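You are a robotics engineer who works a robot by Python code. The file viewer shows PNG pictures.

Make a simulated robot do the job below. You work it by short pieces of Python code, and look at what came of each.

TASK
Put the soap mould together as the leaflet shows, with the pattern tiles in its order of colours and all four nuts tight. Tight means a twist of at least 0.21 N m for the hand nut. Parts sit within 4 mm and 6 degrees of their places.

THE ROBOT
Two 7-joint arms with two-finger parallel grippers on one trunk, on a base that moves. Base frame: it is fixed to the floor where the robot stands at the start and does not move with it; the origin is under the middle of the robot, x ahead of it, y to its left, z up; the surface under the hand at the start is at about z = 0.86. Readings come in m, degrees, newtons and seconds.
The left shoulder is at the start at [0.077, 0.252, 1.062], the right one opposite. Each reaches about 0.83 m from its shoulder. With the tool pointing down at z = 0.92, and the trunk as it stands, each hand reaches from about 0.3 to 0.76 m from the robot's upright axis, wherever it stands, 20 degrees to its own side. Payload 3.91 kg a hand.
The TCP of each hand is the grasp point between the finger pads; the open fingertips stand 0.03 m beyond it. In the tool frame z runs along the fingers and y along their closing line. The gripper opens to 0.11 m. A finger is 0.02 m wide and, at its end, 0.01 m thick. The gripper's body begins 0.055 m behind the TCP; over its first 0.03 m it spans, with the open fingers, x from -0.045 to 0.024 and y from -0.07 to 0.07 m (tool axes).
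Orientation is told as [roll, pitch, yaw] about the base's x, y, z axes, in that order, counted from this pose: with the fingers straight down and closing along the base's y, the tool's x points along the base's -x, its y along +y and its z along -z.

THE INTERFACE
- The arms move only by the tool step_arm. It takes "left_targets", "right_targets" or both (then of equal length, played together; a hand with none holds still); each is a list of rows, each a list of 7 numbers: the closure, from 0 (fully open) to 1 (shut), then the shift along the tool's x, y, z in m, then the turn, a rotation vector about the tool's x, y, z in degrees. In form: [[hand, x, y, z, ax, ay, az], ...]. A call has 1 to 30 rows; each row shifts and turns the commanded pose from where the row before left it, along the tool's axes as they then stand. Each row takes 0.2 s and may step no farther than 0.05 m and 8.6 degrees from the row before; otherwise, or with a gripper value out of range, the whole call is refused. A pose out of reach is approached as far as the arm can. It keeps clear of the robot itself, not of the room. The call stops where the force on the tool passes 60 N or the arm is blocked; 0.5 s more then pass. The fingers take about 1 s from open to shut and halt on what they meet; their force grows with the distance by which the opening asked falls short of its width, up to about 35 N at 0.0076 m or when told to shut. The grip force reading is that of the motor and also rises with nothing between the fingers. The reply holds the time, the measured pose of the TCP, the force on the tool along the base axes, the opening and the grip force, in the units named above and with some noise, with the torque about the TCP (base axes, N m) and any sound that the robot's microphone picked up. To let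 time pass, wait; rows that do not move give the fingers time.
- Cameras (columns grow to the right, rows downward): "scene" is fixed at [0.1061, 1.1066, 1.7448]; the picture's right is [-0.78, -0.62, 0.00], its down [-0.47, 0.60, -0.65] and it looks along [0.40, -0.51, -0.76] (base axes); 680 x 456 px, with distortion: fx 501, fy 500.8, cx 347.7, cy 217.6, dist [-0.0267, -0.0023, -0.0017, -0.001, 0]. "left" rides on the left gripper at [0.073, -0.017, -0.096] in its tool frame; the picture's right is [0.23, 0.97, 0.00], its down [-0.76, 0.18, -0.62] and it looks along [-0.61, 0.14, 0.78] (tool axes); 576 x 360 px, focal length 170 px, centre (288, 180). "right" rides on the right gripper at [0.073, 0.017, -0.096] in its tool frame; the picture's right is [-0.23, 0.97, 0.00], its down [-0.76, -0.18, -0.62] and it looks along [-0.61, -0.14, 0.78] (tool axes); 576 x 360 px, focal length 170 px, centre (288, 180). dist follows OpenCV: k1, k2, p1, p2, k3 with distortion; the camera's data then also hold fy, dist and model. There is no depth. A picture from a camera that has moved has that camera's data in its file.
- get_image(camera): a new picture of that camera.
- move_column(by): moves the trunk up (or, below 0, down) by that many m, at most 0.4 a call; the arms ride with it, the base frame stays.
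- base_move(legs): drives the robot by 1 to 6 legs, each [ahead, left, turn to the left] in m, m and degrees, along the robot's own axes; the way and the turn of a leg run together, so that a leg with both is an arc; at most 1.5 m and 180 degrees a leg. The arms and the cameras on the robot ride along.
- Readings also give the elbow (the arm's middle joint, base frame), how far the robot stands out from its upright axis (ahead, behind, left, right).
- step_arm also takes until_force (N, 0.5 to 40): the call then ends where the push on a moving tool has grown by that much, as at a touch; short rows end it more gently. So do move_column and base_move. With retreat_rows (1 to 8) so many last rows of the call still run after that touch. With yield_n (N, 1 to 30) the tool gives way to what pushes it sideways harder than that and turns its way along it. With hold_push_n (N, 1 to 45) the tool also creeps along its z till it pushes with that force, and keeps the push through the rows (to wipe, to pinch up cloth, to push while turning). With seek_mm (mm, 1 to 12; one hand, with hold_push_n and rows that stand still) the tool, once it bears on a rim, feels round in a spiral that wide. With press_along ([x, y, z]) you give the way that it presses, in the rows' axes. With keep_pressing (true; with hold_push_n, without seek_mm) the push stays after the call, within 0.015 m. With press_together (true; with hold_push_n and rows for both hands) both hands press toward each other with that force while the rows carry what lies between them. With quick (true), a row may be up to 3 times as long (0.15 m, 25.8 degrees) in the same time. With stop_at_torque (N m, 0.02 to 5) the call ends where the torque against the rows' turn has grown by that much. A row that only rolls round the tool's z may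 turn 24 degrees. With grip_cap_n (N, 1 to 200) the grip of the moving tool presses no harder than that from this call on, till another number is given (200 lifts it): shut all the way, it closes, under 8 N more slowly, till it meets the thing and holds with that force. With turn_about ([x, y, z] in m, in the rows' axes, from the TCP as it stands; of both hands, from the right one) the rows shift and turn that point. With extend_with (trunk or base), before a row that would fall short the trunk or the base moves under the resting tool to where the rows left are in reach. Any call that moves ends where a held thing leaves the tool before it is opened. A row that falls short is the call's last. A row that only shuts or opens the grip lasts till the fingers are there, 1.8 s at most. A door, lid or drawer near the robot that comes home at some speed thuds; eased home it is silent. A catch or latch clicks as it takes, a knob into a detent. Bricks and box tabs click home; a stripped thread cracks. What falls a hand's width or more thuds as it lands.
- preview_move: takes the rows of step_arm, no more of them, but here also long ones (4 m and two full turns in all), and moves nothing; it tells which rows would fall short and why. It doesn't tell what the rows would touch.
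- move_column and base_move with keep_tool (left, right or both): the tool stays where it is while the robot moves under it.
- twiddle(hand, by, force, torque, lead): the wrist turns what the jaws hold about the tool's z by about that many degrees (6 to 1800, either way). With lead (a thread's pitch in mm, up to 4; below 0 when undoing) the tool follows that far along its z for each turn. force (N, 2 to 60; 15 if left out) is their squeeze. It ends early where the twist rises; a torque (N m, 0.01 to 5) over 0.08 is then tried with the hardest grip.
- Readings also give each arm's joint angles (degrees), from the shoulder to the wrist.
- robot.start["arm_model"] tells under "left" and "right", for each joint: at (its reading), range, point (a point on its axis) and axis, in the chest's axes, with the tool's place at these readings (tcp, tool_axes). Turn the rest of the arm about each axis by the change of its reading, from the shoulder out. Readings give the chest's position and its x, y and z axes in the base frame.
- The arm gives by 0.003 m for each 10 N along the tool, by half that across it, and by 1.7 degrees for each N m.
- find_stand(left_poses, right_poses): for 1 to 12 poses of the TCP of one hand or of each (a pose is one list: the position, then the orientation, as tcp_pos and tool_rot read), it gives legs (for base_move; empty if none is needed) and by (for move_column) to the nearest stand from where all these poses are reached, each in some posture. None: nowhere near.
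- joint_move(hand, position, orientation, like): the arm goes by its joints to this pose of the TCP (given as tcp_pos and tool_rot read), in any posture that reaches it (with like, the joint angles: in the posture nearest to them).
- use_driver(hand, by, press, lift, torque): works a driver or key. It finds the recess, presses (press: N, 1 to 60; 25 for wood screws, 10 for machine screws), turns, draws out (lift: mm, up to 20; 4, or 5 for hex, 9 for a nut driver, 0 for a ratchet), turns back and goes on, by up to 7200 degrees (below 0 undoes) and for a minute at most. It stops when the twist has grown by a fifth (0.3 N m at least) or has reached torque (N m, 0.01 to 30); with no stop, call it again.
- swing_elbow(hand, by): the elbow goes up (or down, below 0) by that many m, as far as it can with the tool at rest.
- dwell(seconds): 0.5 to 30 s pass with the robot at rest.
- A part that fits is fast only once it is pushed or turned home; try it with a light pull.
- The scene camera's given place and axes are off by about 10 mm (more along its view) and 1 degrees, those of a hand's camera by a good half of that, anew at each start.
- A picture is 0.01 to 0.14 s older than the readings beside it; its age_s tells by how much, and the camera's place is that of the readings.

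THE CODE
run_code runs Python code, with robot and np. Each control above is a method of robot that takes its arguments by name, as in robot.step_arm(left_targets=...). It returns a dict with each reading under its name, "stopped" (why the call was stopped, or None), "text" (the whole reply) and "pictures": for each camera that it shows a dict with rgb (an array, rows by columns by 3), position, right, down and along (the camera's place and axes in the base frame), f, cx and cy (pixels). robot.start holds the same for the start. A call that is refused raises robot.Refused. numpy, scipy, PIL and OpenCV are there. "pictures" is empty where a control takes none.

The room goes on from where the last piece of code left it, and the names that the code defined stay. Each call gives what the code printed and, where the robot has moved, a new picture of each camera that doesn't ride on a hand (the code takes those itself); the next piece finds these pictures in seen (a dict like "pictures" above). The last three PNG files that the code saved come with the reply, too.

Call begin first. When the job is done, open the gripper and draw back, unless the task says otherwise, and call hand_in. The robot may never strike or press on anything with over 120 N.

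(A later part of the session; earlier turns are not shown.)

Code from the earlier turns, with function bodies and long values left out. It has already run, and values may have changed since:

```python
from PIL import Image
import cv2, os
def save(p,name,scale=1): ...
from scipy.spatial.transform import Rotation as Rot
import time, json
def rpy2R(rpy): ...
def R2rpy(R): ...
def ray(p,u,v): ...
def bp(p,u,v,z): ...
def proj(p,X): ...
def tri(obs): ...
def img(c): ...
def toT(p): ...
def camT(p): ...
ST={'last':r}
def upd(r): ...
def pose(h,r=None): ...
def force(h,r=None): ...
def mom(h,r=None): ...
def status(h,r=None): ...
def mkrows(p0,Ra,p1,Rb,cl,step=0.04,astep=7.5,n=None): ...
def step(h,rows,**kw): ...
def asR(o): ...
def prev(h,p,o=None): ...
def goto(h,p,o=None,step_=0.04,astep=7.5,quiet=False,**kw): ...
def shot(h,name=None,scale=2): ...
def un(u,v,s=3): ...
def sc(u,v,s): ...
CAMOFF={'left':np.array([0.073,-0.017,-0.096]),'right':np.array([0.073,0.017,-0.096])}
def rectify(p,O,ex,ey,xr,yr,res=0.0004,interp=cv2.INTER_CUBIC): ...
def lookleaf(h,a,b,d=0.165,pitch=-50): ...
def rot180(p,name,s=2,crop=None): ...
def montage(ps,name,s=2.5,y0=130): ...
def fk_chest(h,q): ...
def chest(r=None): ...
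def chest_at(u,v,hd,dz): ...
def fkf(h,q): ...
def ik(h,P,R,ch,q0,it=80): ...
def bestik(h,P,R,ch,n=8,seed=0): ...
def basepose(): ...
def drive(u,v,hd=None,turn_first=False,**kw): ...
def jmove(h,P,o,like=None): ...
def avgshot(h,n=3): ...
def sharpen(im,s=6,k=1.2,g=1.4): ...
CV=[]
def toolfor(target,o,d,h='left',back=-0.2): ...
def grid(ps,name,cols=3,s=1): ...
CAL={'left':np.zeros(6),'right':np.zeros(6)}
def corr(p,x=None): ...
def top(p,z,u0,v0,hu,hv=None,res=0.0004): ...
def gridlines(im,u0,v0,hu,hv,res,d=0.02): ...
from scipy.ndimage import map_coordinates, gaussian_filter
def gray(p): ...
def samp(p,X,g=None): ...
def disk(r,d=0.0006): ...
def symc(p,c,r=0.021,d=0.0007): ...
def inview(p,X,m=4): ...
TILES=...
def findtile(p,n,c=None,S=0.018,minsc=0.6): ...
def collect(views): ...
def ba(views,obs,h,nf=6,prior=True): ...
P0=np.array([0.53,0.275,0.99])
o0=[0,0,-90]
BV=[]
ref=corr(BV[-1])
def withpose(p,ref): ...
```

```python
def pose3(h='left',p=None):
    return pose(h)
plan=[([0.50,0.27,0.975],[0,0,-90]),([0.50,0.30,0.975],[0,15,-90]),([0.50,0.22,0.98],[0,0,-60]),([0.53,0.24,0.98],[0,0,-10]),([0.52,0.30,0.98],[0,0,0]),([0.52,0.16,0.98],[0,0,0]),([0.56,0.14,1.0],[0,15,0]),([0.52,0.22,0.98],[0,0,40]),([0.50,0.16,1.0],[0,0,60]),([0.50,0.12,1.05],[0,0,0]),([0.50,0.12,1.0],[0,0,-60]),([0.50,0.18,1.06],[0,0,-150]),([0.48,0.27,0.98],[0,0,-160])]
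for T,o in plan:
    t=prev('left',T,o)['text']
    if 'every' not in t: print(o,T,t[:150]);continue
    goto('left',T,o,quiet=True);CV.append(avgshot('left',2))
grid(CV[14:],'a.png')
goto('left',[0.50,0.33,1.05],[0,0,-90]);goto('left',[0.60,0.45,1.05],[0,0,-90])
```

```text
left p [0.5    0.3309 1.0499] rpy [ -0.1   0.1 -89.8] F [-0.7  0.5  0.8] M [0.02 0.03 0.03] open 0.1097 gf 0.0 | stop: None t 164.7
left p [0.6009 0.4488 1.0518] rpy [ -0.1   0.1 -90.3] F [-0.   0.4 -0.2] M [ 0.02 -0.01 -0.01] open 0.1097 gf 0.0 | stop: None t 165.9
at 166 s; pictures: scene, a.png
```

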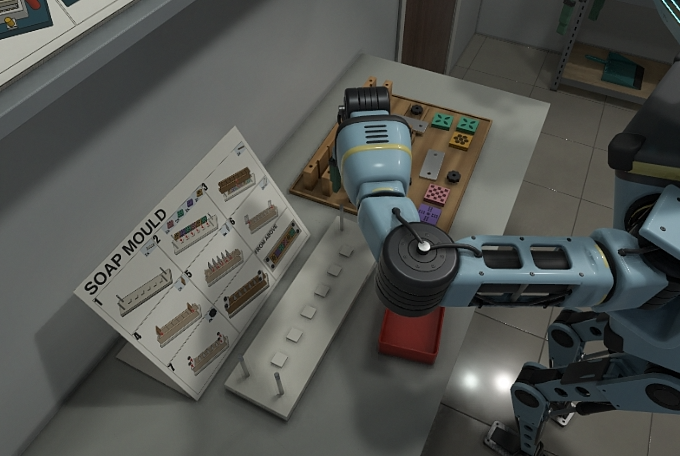

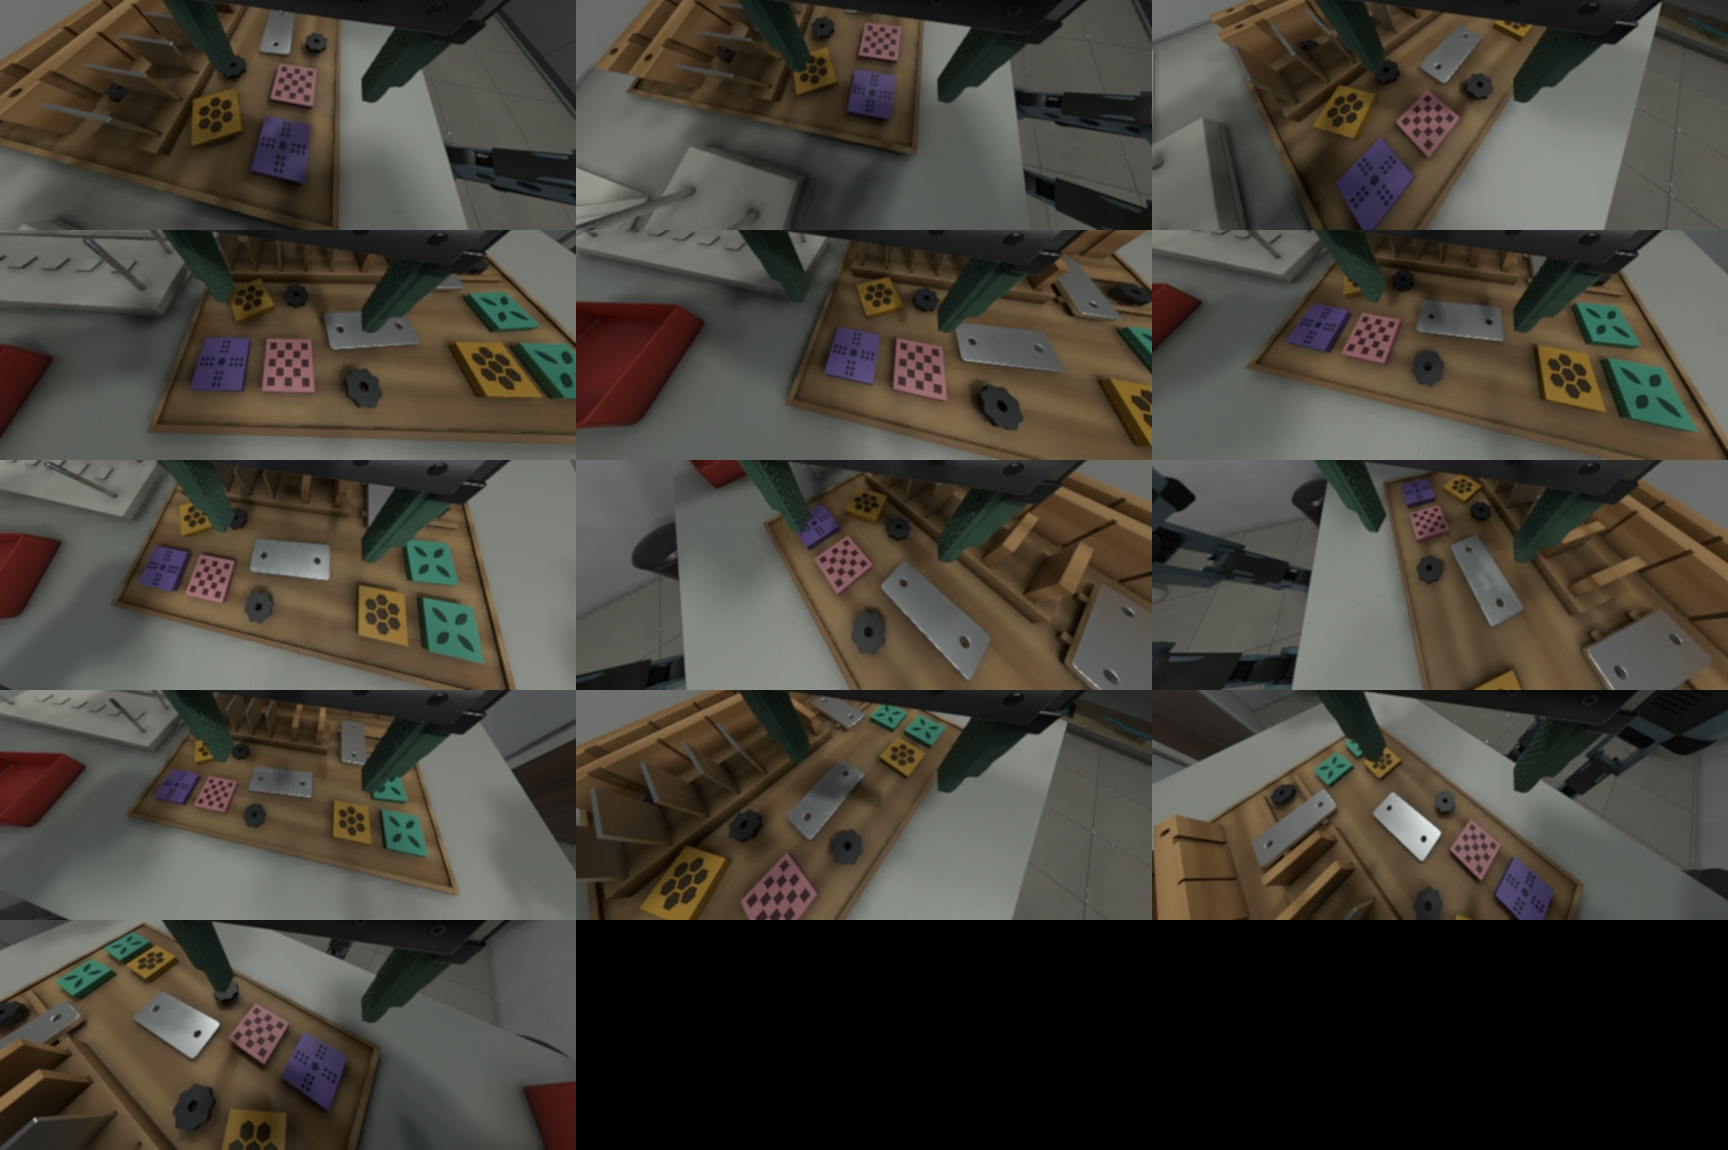

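```python
PV=[]
plan=[([0.615,0.43,1.02],[0,0,-90]),([0.615,0.53,1.0],[0,0,-90]),([0.615,0.63,1.0],[0,0,-90]),([0.615,0.73,1.02],[0,0,-90]),([0.615,0.80,1.02],[0,0,-90]),([0.62,0.80,1.02],[0,0,-30]),([0.63,0.78,1.02],[0,10,0]),([0.63,0.68,1.0],[0,10,0]),([0.63,0.58,1.0],[0,10,0]),([0.63,0.46,1.02],[0,10,0]),([0.615,0.46,1.02],[0,0,75]),([0.615,0.56,1.02],[0,0,90]),([0.615,0.68,1.02],[0,0,90]),([0.615,0.80,1.02],[0,0,90]),([0.60,0.63,1.10],[0,10,0])]
for T,o in plan:
    t=prev('left',T,o)['text']
    if 'every' not in t: print(o,T,t[:200]);continue
    goto('left',T,o,quiet=True);PV.append(avgshot('left',3));print(T,o,ST['last']['left_joint angles'],np.round(toT(ST['last']['left_elbow']),2))
grid(PV,'b.png')
```

```text
[0.615, 0.43, 1.02] [0, 0, -90] [115.2, 46.4, -92.6, 90.7, 92.7, -90.5, -30.9] [0.43 0.67 1.2 ]
[0.615, 0.53, 1.0] [0, 0, -90] [113.7, 59.3, -93.7, 93.7, 91.2, -88.2, -40.3] [0.39 0.74 1.2 ]
[0.615, 0.63, 1.0] [0, 0, -90] [112.9, 69.3, -93.3, 89.5, 91.0, -89.1, -54.5] [0.35 0.78 1.19]
[0.615, 0.73, 1.02] [0, 0, -90] [113.7, 76.9, -89.9, 82.8, 90.1, -92.9, -69.3] [0.32 0.81 1.2 ]
[0.615, 0.8, 1.02] [0, 0, -90] [112.3, 78.7, -88.2, 71.9, 89.3, -93.2, -82.0] [0.31 0.82 1.2 ]
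[0.62, 0.8, 1.02] [0, 0, -30] [113.7, 77.4, -90.1, 70.2, 89.7, -92.7, -22.1] [0.32 0.81 1.2 ]
[0.63, 0.78, 1.02] [0, 10, 0] [113.8, 68.3, -92.3, 58.8, 91.7, -101.1, 5.8] [0.35 0.78 1.2 ]
[0.63, 0.68, 1.0] [0, 10, 0] [114.1, 65.2, -94.5, 72.6, 95.6, -98.0, 22.6] [0.37 0.77 1.2 ]
[0.63, 0.58, 1.0] [0, 10, 0] [113.3, 58.5, -93.8, 79.4, 97.6, -96.2, 36.2] [0.39 0.74 1.2 ]
[0.63, 0.46, 1.02] [0, 10, 0] [114.3, 44.7, -92.5, 78.3, 99.8, -96.8, 49.1] [0.44 0.67 1.2 ]
[0.615, 0.46, 1.02] [0, 0, 75] [117.4, 50.6, -95.2, 91.9, 94.3, -89.4, 131.1] [0.42 0.7  1.21]
[0.615, 0.56, 1.02] [0, 0, 90] [116.3, 62.3, -94.8, 92.3, 92.7, -90.2, 134.9] [0.38 0.76 1.21]
[0.615, 0.68, 1.02] [0, 0, 90] [116.9, 73.3, -95.4, 86.5, 91.7, -91.1, 118.1] [0.33 0.8  1.21]
[0.615, 0.8, 1.02] [0, 0, 90] [115.3, 78.7, -90.9, 72.8, 89.8, -93.4, 99.0] [0.31 0.82 1.19]
[0.6, 0.63, 1.1] [0, 10, 0] [119.8, 65.1, -86.1, 82.5, 97.9, -110.8, 34.6] [0.37 0.77 1.22]
at 194 s; pictures: scene, b.png
```

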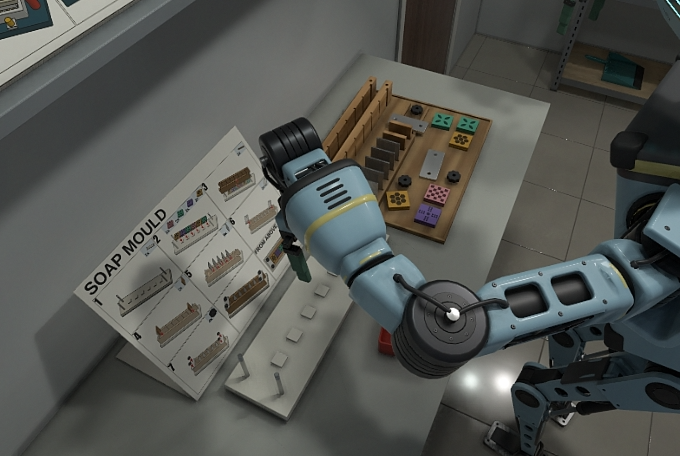

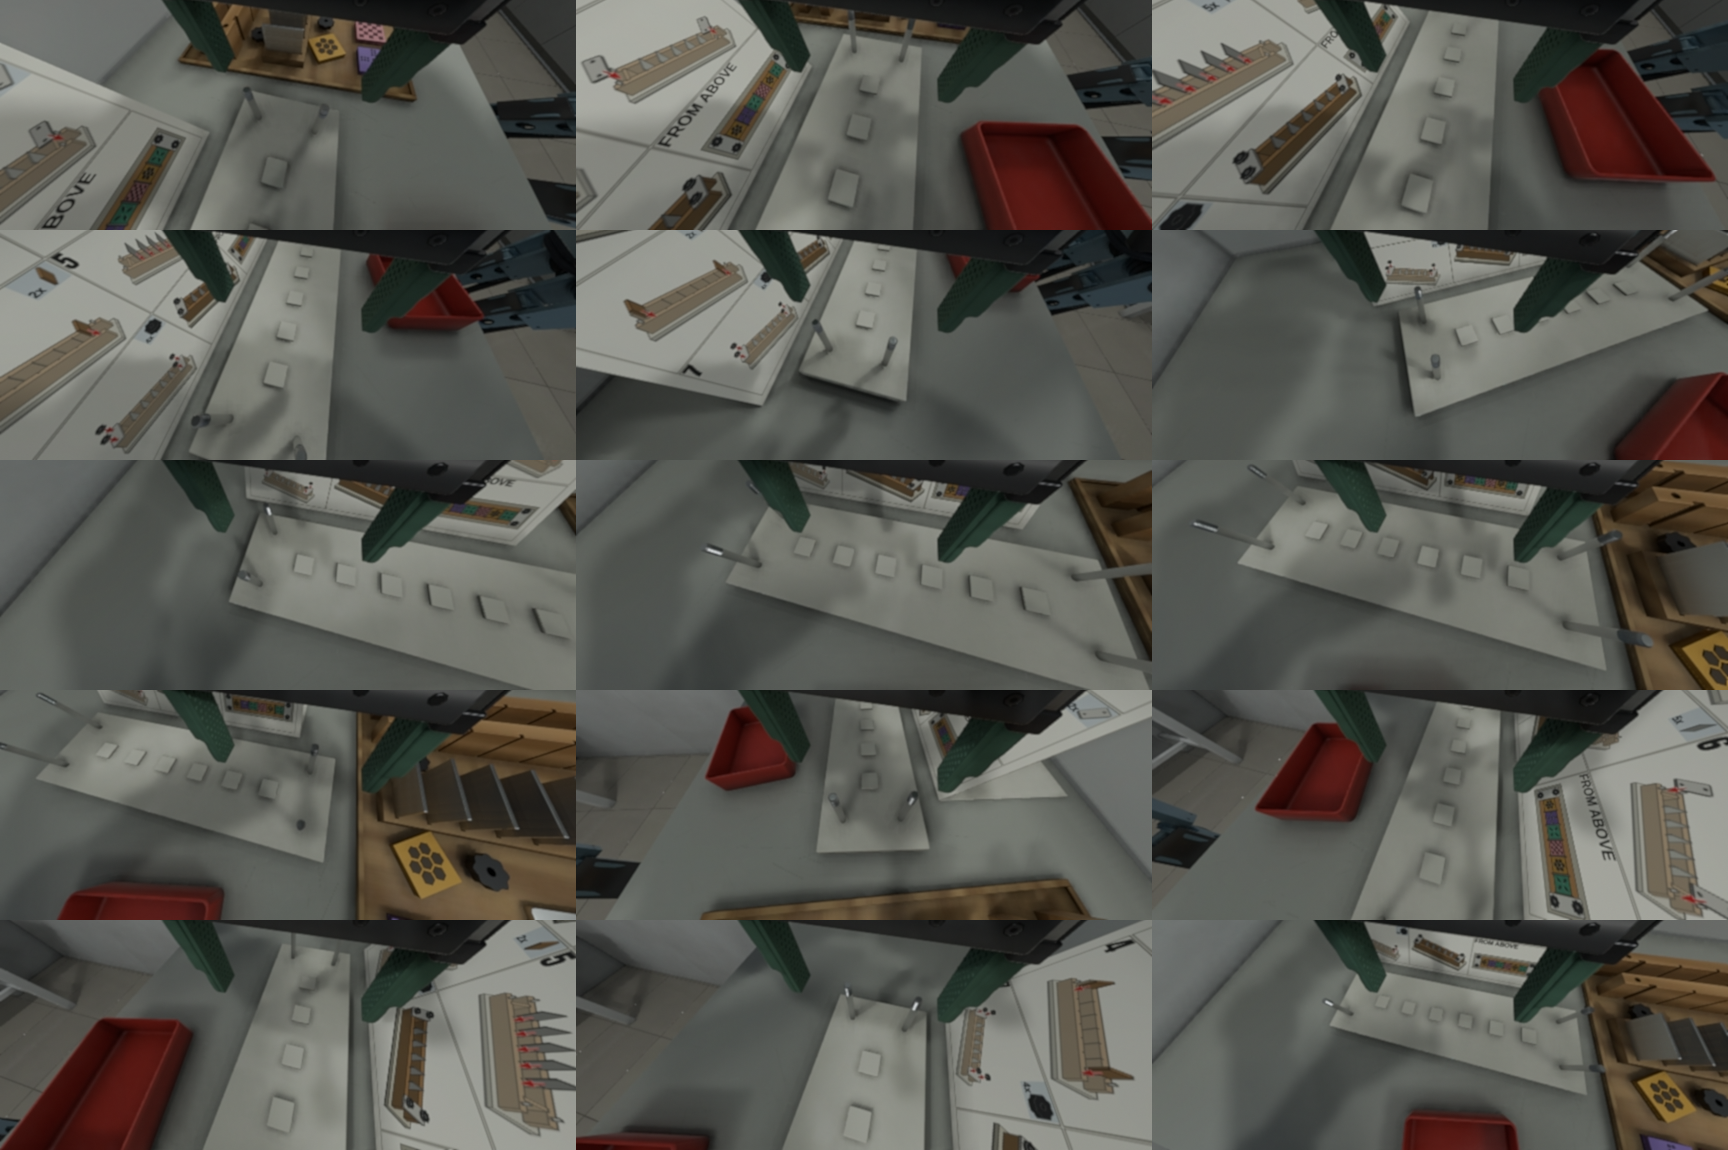

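```python
# finger/body mask for left camera (open fingers)
MASK=np.zeros((360,576),np.uint8)
def rp(pts,s=2): return np.array([un(u,v,s) for u,v in pts]).round().astype(np.int32)
cv2.fillPoly(MASK,[rp([(120,0),(228,142),(305,255),(325,262),(390,362),(430,408),(452,410),(473,372),(430,268),(785,322),(718,420),(722,468),(752,468),(805,438),(900,352),(935,350),(1030,258),(1022,200),(1152,100),(1152,0)])],1)
def clear(p,X):
    if not inview(p,X,2): return False
    uv=proj(p,X).round().astype(int);return not MASK[uv[:,1],uv[:,0]].any()
RING=np.array([[np.cos(a),np.sin(a),0] for a in np.arange(0,6.28,0.4)])
def tileyaw_pts(n,c,yaw):
    Rz=Rot.from_euler('z',yaw,degrees=True)
    if n=='pink': P=[[a*0.0168,b*0.0168,0] for a in(-1,1) for b in (-1,1)];r=0.0055
    elif n=='purple': P=[[0.015,0,0],[-0.015,0,0],[0,0.015,0],[0,-0.015,0]];r=0.0075
    elif n[0]=='g': P=[[a*0.0112,b*0.0112,0] for a in(-1,1) for b in (-1,1)];r=0.009
    else: P=[[0.0138*np.cos(a),0.0138*np.sin(a),0] for a in np.radians([0,60,120,180,240,300])];r=0.0065
    return np.array(c)+Rz.apply(P),r
YAW={'pink':2.,'purple':2.,'y1':0.,'y2':1.5,'g1':4,'g2':1.5}
PT={}
for n in TILES:
    TILES[n][2]=0.881
    P,r=tileyaw_pts(n,TILES[n],YAW[n]);PT[n]=(TILES[n].copy(),0.02)
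    for i,x in enumerate(P): PT[f'{n}.{i}']=(x,r)
def collect2(views,DV=None):
    obs=[]
    for i,p0 in enumerate(views):
        p=corr(p0)
        for n in TILES:
            c=PT[n][0]
            if not clear(p,c+0.021*RING) or np.linalg.norm(c-p['position'])>0.36: continue
            cc,e=symc(p,c) if DV else (findtile(p,n,c,0.008,0.4) or (None,None))
            if cc is None or e>0.45: continue
            obs.append((i,n,proj(p,cc)[0],e))
            for k in PT:
                if k.startswith(n+'.'):
                    x,r=PT[k];x=x+cc-c
                    if not clear(p,x+(r+0.002)*RING): continue
                    x2,e=symc(p,x,r,0.0005)
                    if e<0.4 and np.linalg.norm(x2-x)<0.0025: obs.append((i,k,proj(p,x2)[0],e))
    return obs
def vcam(p,cal,dv):
    q=corr(p,cal);q['position']=q['position']+dv[:3];Rd=Rot.from_rotvec(dv[3:6]).as_matrix()
    for k in['right','down','along']:q[k]=Rd@q[k]
    return q
from scipy.sparse import lil_matrix
def ba2(views,obs,h='left',nf=6,sp=0.0006,so=0.05,spx=0.12):
    names=sorted(set(o[1] for o in obs));ix={n:i for i,n in enumerate(names)};nv=len(views)
    oi=np.array([o[0] for o in obs]);on=np.array([ix[o[1]] for o in obs]);uv=np.array([o[2] for o in obs])
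    def unpack(x): return x[:nf],x[nf],x[nf+1:nf+1+6*nv].reshape(-1,6),x[nf+1+6*nv:].reshape(-1,2)
    def res(x):
        cal,z,dv,P=unpack(x);P=np.c_[P,np.full(len(P),z)];r=np.zeros((len(obs),2))
        for i in range(nv):
            m=oi==i
            if m.any(): r[m]=proj(vcam(views[i],cal,dv[i]),P[on[m]])-uv[m]
        return np.r_[r.ravel()/spx,(dv/np.array([sp]*3+[np.radians(so)]*3)).ravel(),cal[:3]/0.004,cal[3:6]/0.008]
    x=np.r_[np.r_[CAL[h],0][:nf],0.881,np.zeros(6*nv),np.concatenate([PT[n][0][:2] for n in names])]
    for it in range(4):
        r=res(x);J=np.stack([(res(x+1e-6*e)-r)/1e-6 for e in np.eye(len(x))],1)
        w=np.ones(len(r));no=2*len(obs)
        if it>0: w[:no]=1/np.sqrt(1+(r[:no]/2)**2)
        x=x-np.linalg.lstsq(J*w[:,None],r*w,rcond=None)[0]
    r=res(x);cov=np.linalg.inv((J*w[:,None]).T@(J*w[:,None]));cal,z,dv,P=unpack(x)
    print('px rms',np.sqrt(np.mean(r[:no]**2))*spx,'n',len(obs),'t mm',cal[:3]*1e3,'rot',np.degrees(cal[3:6]),cal[6:],'z',z,'\n sd',np.sqrt(np.diag(cov))[:nf+1]*1e3,'\n view pos rms',dv[:,:3].std(0)*1e3,'rot rms',np.degrees(dv[:,3:].std(0)))
    return cal,z,dv,{n:np.r_[P[i],z] for n,i in ix.items()}
t0=time.time()
AV=CV+BV
obs=collect2(AV);print(time.time()-t0)
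cal,z,dv,P=ba2(AV,obs,so=0.1);print(time.time()-t0)
```

```text
4.567625045776367
px rms 0.05720383335468105 n 586 t mm [2.6491 2.0865 2.1236] rot [-0.1029  0.416   0.5882] [] z 0.8805317872889475 
 sd [0.2336 0.5457 0.752  0.7276 1.2741 1.5613 0.8117] 
 view pos rms [0.496  0.4341 0.5868] rot rms [0.0497 0.0496 0.0441]
6.785703420639038
at 194 s; pictures: none, as the robot has not moved
```

```python
CAL['left']=cal[:6].copy()
for n in P: PT[n]=(P[n],PT[n][1])
obs=collect2(AV)
_=ba2(AV,obs,nf=7,so=0.06,spx=0.08)
cal,z,dv,P=ba2(AV,obs,so=0.06,spx=0.08)
CAL['left']=cal[:6].copy()
for n in P: PT[n]=(P[n],PT[n][1])
for n in TILES:
    TILES[n]=P[n]
    X=np.array([P[k]-P[n] for k in P if k.startswith(n+'.')]);m=6 if n[0]=='y' else 4
    a=np.angle(np.mean(np.exp(1j*m*np.arctan2(X[:,1],X[:,0]))*(-1 if n in('pink','g1','g2') else 1)))/m
    YAW[n]=np.degrees(a);print(n,P[n],'yaw',round(YAW[n],2),'r',np.linalg.norm(X,axis=1).mean(),X.mean(0))
ims=[gridlines(sharpen(top(corr(PV[i]),0.878,0.615,0.63,0.075,0.245,0.0003),4,1,1.5),0.615,0.63,0.075,0.245,0.0003) for i in (7,8,14)]
Image.fromarray(np.vstack(ims)).save('a.png')
```

```text
px rms 0.05131928818369419 n 586 t mm [2.4212 2.0422 0.9992] rot [-0.0766  0.4706  0.5907] [0.0073] z 0.8805564841592665 
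 sd [0.1969 0.4897 0.6947 0.5    1.037  1.2705 0.724  0.7372] 
 view pos rms [0.5866 0.4971 0.6436] rot rms [0.0314 0.0321 0.0376]
px rms 0.057413546143843024 n 586 t mm [2.6415 2.0583 2.1087] rot [-0.1148  0.4175  0.5889] [] z 0.8805868069697611 
 sd [0.1955 0.4895 0.6849 0.4985 1.0378 1.2764 0.737 ] 
 view pos rms [0.5836 0.5076 0.623 ] rot rms [0.0346 0.0275 0.0406]
purple [0.4987 0.3118 0.8806] yaw 1.8 r 0.01539147932502007 [-0.  0.  0.]
pink [0.5009 0.2419 0.8806] yaw 1.76 r 0.02402240852601825 [-0.  0.  0.]
y1 [0.5787 0.2982 0.8806] yaw -0.49 r 0.013853769972321323 [-0.  0.  0.]
y2 [0.5074 0.0325 0.8806] yaw 1.68 r 0.013804620808202826 [-0.  0.  0.]
g1 [ 0.577  -0.0242  0.8806] yaw 5.81 r 0.014796723094986917 [-0. -0.  0.]
g2 [ 0.5095 -0.0371  0.8806] yaw 1.73 r 0.014791446882216605 [-0. -0.  0.]
at 194 s; pictures: a.png
```

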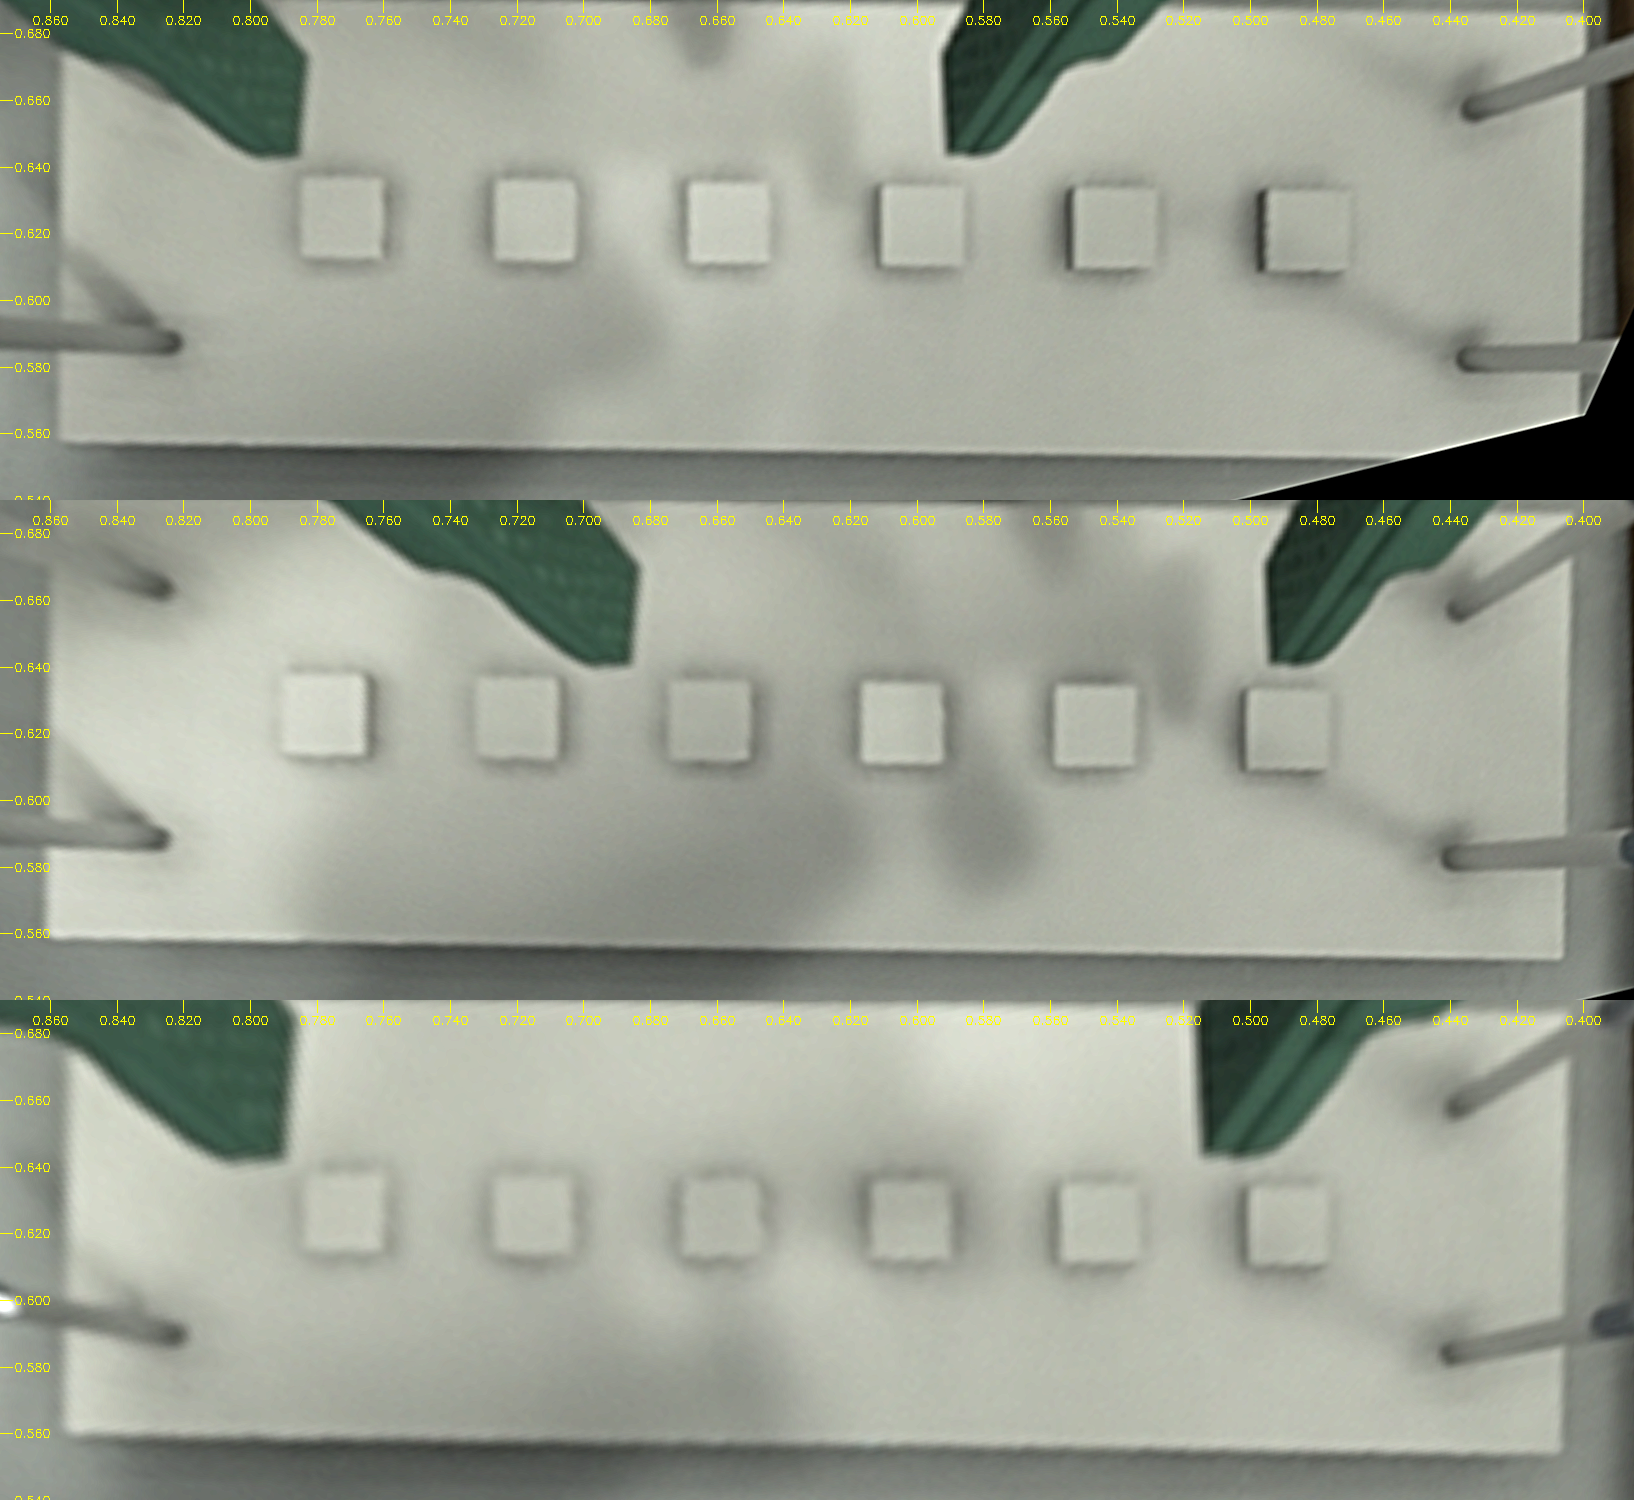

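```python
def corr(p,x=None):
    if 'hand' not in p: return p
    x=CAL[p['hand']] if x is None else x
    x=np.r_[x,np.zeros(10)][:10]
    q=dict(p)
    if 'raw' not in q: q['raw']=(p['position'],p['right'],p['down'],p['along'])
    o,a,b,c=q['raw'];M=np.stack([a,b,c],1);U,_,Vt=np.linalg.svd(M);M=U@Vt
    q['position']=o+M@x[:3];M2=M@Rot.from_rotvec(x[3:6]).as_matrix()
    q['right'],q['down'],q['along']=M2.T
    q['f']=170*(1+x[6]);q['cx']=288+170*x[7];q['cy']=180+170*x[8];q['k1']=x[9]
    return q
_proj0=proj;_ray0=ray
def proj(p,X):
    if 'dist' in p: return _proj0(p,X)
    X=np.atleast_2d(X)-p['position'];z=X@p['along'];x=X@p['right']/z;y=X@p['down']/z
    s=1+p.get('k1',0)*(x*x+y*y)
    return np.stack([p['cx']+p['f']*x*s,p['cy']+p['f']*y*s],1)
def ray(p,u,v):
    if 'dist' in p: return _ray0(p,u,v)
    xd=(u-p['cx'])/p['f'];yd=(v-p['cy'])/p['f'];x,y=xd,yd
    for i in range(5):
        s=1+p.get('k1',0)*(x*x+y*y);x=xd/s;y=yd/s
    d=p['along']+x*p['right']+y*p['down'];return d/np.linalg.norm(d)
CAL['left']=np.r_[CAL['left'],np.zeros(4)][:10]
for nf in (7,9,10): out=ba2(AV,obs,nf=nf,so=0.05,spx=0.06)
```

```text
px rms 0.05139666285675318 n 586 t mm [2.3902 2.0469 0.9835] rot [-0.0787  0.4796  0.5875] [0.0073] z 0.8805756028086441 
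 sd [0.1804 0.4753 0.676  0.4001 0.9264 1.1388 0.5648 0.7207] 
 view pos rms [0.6095 0.5161 0.6585] rot rms [0.03   0.0292 0.0382]
px rms 0.049073169216736746 n 586 t mm [2.2764 1.9307 2.2354] rot [0.0906 0.3824 0.5424] [ 0.0021 -0.0026 -0.0036] z 0.8804999545726697 
 sd [0.1795 0.475  0.7335 0.9882 0.9505 1.1396 1.3016 0.3355 1.0307 0.7206] 
 view pos rms [0.5969 0.5146 0.6741] rot rms [0.0237 0.0224 0.0382]
px rms 0.04905120294480668 n 586 t mm [2.295  1.9213 2.2536] rot [0.0746 0.3747 0.5413] [ 0.0019 -0.0026 -0.0034 -0.0003] z 0.8805007482630612 
 sd [0.1805 0.4751 0.7337 1.0375 0.9619 1.1394 1.3269 0.3414 1.0549 0.329  0.7206] 
 view pos rms [0.5958 0.5157 0.6745] rot rms [0.0232 0.0225 0.0382]
at 194 s; pictures: none, as the robot has not moved
```

```python
def corr(p,x=None):
    if 'hand' not in p: return p
    x=CAL[p['hand']] if x is None else x
    q=dict(p)
    if 'raw' not in q: q['raw']=(p['position'],p['right'],p['down'],p['along'])
    o,a,b,c=q['raw'];M=np.stack([a,b,c],1);U,_,Vt=np.linalg.svd(M);M=U@Vt
    q['position']=o+M@x[:3];M2=M@Rot.from_rotvec(x[3:6]).as_matrix()
    q['right'],q['down'],q['along']=M2.T
    q['f']=170.;q['cx']=287.5;q['cy']=179.5
    return q
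CAL['left']=CAL['left'][:6]
cal,z,dv,P=ba2(AV,obs,so=0.04,spx=0.06)
CAL['left']=cal[:6].copy()
for n in P: PT[n]=(P[n],PT[n][1])
for n in TILES: TILES[n]=P[n];print(n,P[n])
# edge finder: along a 3D segment, search across in the picture
def edgepts(p,A,B,nrm,sign=0,w=3.0,n=None,g=None,mask=True,minc=1.5):
    """A,B ends; nrm 3D outward dir; sign=-1: darker outward, +1 brighter outward. returns (t, uv, n2d, strength)"""
    A=np.array(A);B=np.array(B);g=gray(p) if g is None else g
    if not(inview(p,A,-200) and inview(p,B,-200)): return []
    L=np.linalg.norm(np.diff(proj(p,[A,B]),axis=0));n=n or max(1,int(L/5));out=[]
    ss=np.arange(-w-1,w+1.01,0.25)
    for t in (np.arange(n)+0.5)/n:
        X=A+(B-A)*t
        if not inview(p,X,w+2): continue
        a,b,c=proj(p,[X,X+(B-A)*1e-3,X+np.array(nrm)*1e-4]);tg=(b-a)/np.linalg.norm(b-a);nn=np.array([-tg[1],tg[0]])
        if nn@(c-a)<0: nn=-nn
        hl=min(2.5,L/n/2);tt=np.linspace(-hl,hl,5)
        U=a+ss[:,None,None]*nn+tt[None,:,None]*tg
        if mask is not False:
            M=MASK if mask is True else mask
            if M[np.clip(U[...,1].round().astype(int),0,359),np.clip(U[...,0].round().astype(int),0,575)].any(): continue
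        pr=map_coordinates(g,[U[...,1],U[...,0]],order=3,prefilter=False,mode='nearest').mean(1)
        d=(pr[4:]-pr[:-4]);s2=ss[2:-2];d=np.abs(d) if sign==0 else d*sign
        k=int(np.argmax(d))
        if k in(0,len(d)-1) or d[k]<minc: continue
        s=s2[k]+0.25*0.5*(d[k-1]-d[k+1])/(d[k-1]-2*d[k]+d[k+1])
        out.append((t,a+s*nn,nn,d[k]))
    return out
for zz in (0.882,0.885):
    ims=[gridlines(sharpen(top(corr(PV[i]),zz,0.62,0.63,0.07,0.245,0.0003),4,1,1.5),0.62,0.63,0.07,0.245,0.0003) for i in (7,8,9)]
    Image.fromarray(np.vstack(ims)).save('a.png')
```

```text
px rms 0.050516027367320665 n 586 t mm [2.3587 1.9152 2.4932] rot [0.0379 0.345  0.5348] [] z 0.8805212861764478 
 sd [0.1732 0.4675 0.6596 0.3729 0.8745 1.0849 0.7095] 
 view pos rms [0.6144 0.5357 0.6673] rot rms [0.0192 0.0156 0.0345]
purple [0.4987 0.3118 0.8805]
pink [0.5009 0.2419 0.8805]
y1 [0.5787 0.2982 0.8805]
y2 [0.5075 0.0323 0.8805]
g1 [ 0.5773 -0.0243  0.8805]
g2 [ 0.5097 -0.0375  0.8805]
at 194 s; pictures: a.png
```

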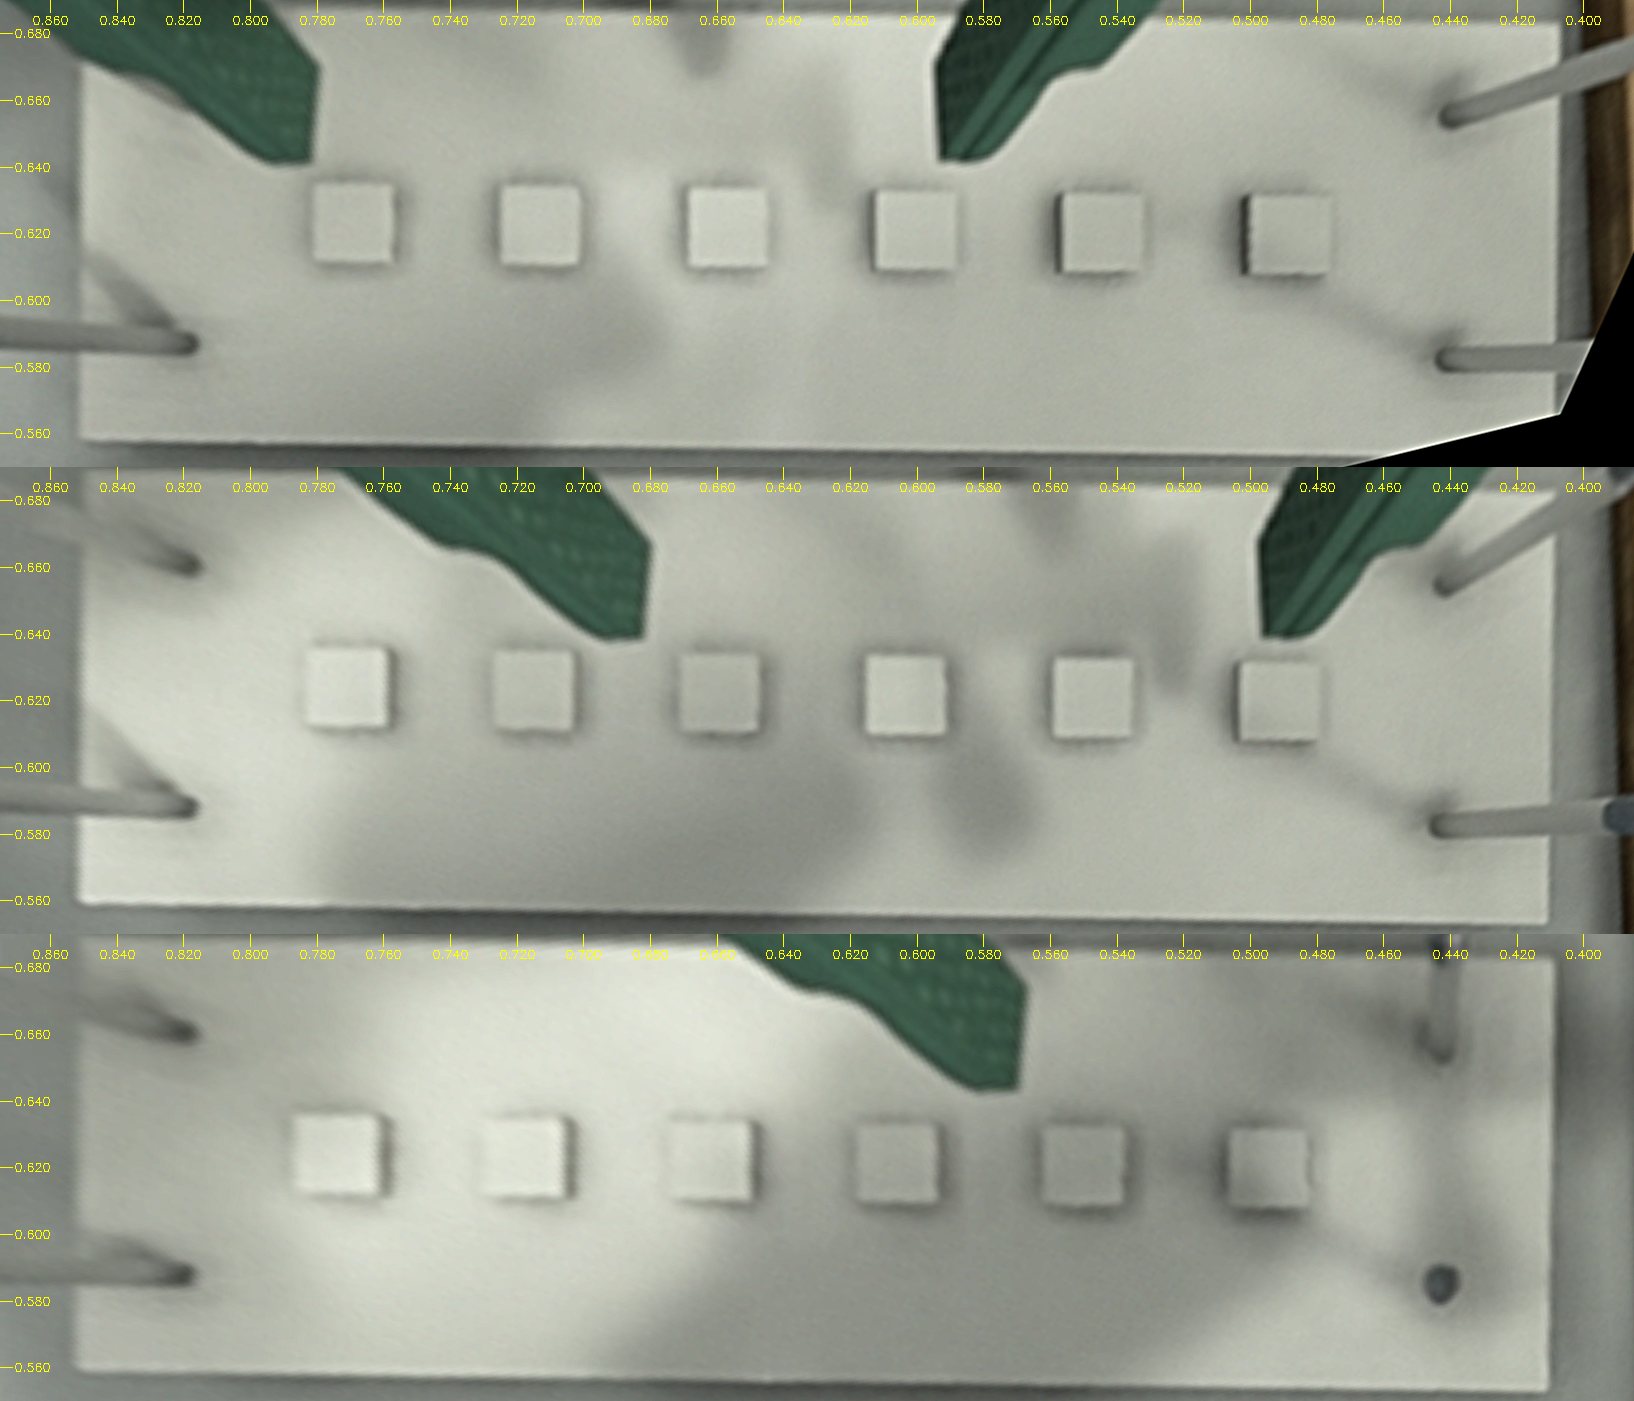

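```python
def fitmodel(views,segf,par,free,iters=3,w=(4,2.5,2),sp=0.0006,so=0.03,spx=0.25,verbose=True,mask=True,DV=None,prior={},minc=1.5,gfun=None):
    par=dict(par);nv=len(views);dv=np.zeros((nv,6)) if DV is None else DV.copy()
    base=[corr(p) for p in views]
    for p in base: gray(p)
    def cam(i,d):
        q=dict(base[i]);q['position']=q['position']+d[:3];Rd=Rot.from_rotvec(d[3:6]).as_matrix()
        for k in['right','down','along']:q[k]=Rd@q[k]
        return q
    par0=dict(par)
    for it in range(iters):
        M=[]
        for i in range(nv):
            q=cam(i,dv[i]);S=segf(par,base[i]);m=[]
            g=None if gfun is None else gfun(q)
            for j,s in enumerate(S):
                if s is None: continue
                for t,uv,nn,st in edgepts(q,s[0],s[1],s[2],s[3],w[min(it,len(w)-1)],mask=mask,minc=minc,g=g): m.append((j,t,*uv,*nn,st))
            M.append(np.array(m).reshape(-1,7))
        def pts(par,i):
            S=segf(par,base[i]);m=M[i]
            if not len(m): return np.zeros((0,3))
            j=m[:,0].astype(int);A=np.array([np.zeros(3) if s is None else s[0] for s in S],float);B=np.array([np.zeros(3) if s is None else s[1] for s in S],float)
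            return A[j]+(B[j]-A[j])*m[:,1:2]
        def rv(X,i,d): return ((proj(cam(i,d),X)-M[i][:,2:4])*M[i][:,4:6]).sum(1)/spx if len(X) else np.zeros(0)
        sd=np.array([sp]*3+[np.radians(so)]*3);nf=len(free)
        for k in range(4):
            H=np.zeros((nf+6*nv,)*2);b=np.zeros(nf+6*nv);allr=[]
            for i in range(nv):
                X=pts(par,i);r=rv(X,i,dv[i]);allr.append(r)
                sl=np.r_[np.arange(nf),nf+6*i+np.arange(6)].astype(int)
                if len(r):
                    J=np.stack([(rv(pts({**par,f:par[f]+1e-6},i),i,dv[i])-r)/1e-6 for f in free]+[(rv(X,i,dv[i]+1e-6*e)-r)/1e-6 for e in np.eye(6)],1)
                    ww=1/(1+(r/(1.5 if it else 4))**2)
                    H[np.ix_(sl,sl)]+=(J*ww[:,None]).T@J;b[sl]-=(J*ww[:,None]).T@r
                H[sl[nf:],sl[nf:]]+=1/sd**2;b[sl[nf:]]-=dv[i]/sd**2
            for a,f in enumerate(free):
                s_=prior.get(f,0.02 if 'yaw' not in f else 10);H[a,a]+=1/s_**2;b[a]-=(par[f]-par0[f])/s_**2
            dx=np.linalg.solve(H,b)
            for a,f in enumerate(free): par[f]+=dx[a]
            dv+=dx[nf:].reshape(-1,6)
    C=np.sqrt(np.diag(np.linalg.inv(H)));allr=np.concatenate(allr)
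    if verbose:
        print('n',len(allr),'mad px %.2f'%(np.median(np.abs(allr))*spx),' '.join('%s=%.4f(%.1f)'%(f,par[f],C[a]*1e3) if 'yaw' not in f else '%s=%.2f(%.2f)'%(f,par[f],C[a]) for a,f in enumerate(free)),'| dv rms',np.round(np.sqrt((dv[:,:3]**2).mean(0))*1e3,2))
    return par,dv,[cam(i,dv[i]) for i in range(nv)],M
def frame(u,v,yaw):
    c,s=np.cos(np.radians(yaw)),np.sin(np.radians(yaw));R=np.array([[c,-s,0],[s,c,0],[0,0,1]])
    return (lambda a,b,z:np.array([u+c*a-s*b,v+s*a+c*b,z])),R
def rectsegs(F,R,a0,b0,ha,hb,z,sign=-1,ins=0.002):
    return [(F(a0+s*ha,b0-hb+ins,z),F(a0+s*ha,b0+hb-ins,z),R[:,0]*s,sign) for s in(-1,1)]+[(F(a0-ha+ins,b0+s*hb,z),F(a0+ha-ins,b0+s*hb,z),R[:,1]*s,sign) for s in(-1,1)]
def cylsegs(c,r,z0,z1,p,sign=0):
    d=(c-p['position'])[:2];L=np.linalg.norm(d)
    if L<0.035: return [None,None]
    d=d/L;n=np.array([-d[1],d[0],0]);return [(np.r_[c[:2],z0]+s*r*n,np.r_[c[:2],z1]+s*r*n,s*n,sign) for s in(-1,1)]
def platesegs(m,p,bosses=range(6),studs=True):
    F,R=frame(m['u'],m['v'],m['yaw']);S=rectsegs(F,R,0,0,m['W']/2,m['L']/2,m['z'],-1,0.004)
    for k in bosses: S+=rectsegs(F,R,m['bu'],m['bv']+(k-2.5)*m['pitch'],m['bs']/2,m['bs']/2,m['zb'])
    if studs:
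      for a in(-1,1):
        for b in(-1,1): S+=cylsegs(F(m['cu']+a*m['su'],m['cv']+b*m['sv'],0),m['sr'],m['z']+0.006,m['z']+0.05,p,1)
    return S
PL=dict(u=0.620,v=0.630,yaw=-0.75,W=0.128,L=0.44,z=0.886,zb=0.889,pitch=0.055,bs=0.024,su=0.036,sv=0.187,sr=0.004,bu=0,bv=0,cu=0,cv=0)
t0=time.time()
PL,dvp,cams,M=fitmodel(PV,platesegs,PL,['u','v','yaw','W','L','z','zb','pitch','bs','su','sv','sr','bu','bv','cu','cv'])
print(time.time()-t0)
def overlay(q,S,name=None,s=3,y0=130,M=None,crop=None):
    im=cv2.resize(np.clip(q['rgb']*1.3,0,255).astype(np.uint8),None,fx=s,fy=s,interpolation=cv2.INTER_CUBIC)
    for g in S:
        if g is None or not(inview(q,g[0],-300) and inview(q,g[1],-300)): continue
        a,b=((proj(q,[g[0],g[1]])+0.5)*s-0.5)*16
        cv2.line(im,tuple(a.round().astype(int)),tuple(b.round().astype(int)),(255,0,0),1,cv2.LINE_AA,4)
    if M is not None:
        for m in M: cv2.circle(im,tuple((((m[2:4]+0.5)*s-0.5)*16).round().astype(int)),20,(0,255,255),-1,cv2.LINE_AA,4)
    im=im[::-1,::-1]
    im=im[int(y0*s):] if crop is None else im[int(crop[1]*s):int(crop[3]*s),int(crop[0]*s):int(crop[2]*s)]
    if name: Image.fromarray(np.ascontiguousarray(im)).save(name)
    return im
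Image.fromarray(np.vstack([overlay(cams[i],platesegs(PL,cams[i]),M=M[i]) for i in(4,8)])).save('a.png')
```

```text
n 1884 mad px 0.08 u=0.6211(0.2) v=0.6300(0.2) yaw=-0.81(0.01) W=0.1299(0.2) L=0.4404(0.5) z=0.8855(0.3) zb=0.8904(0.3) pitch=0.0547(0.1) bs=0.0227(0.0) su=0.0361(0.1) sv=0.1873(0.2) sr=0.0038(0.0) bu=-0.0001(0.0) bv=-0.0001(0.0) cu=0.0001(0.0) cv=0.0000(0.1) | dv rms [0.6  0.46 0.76]
2.1887528896331787
at 194 s; pictures: a.png
```

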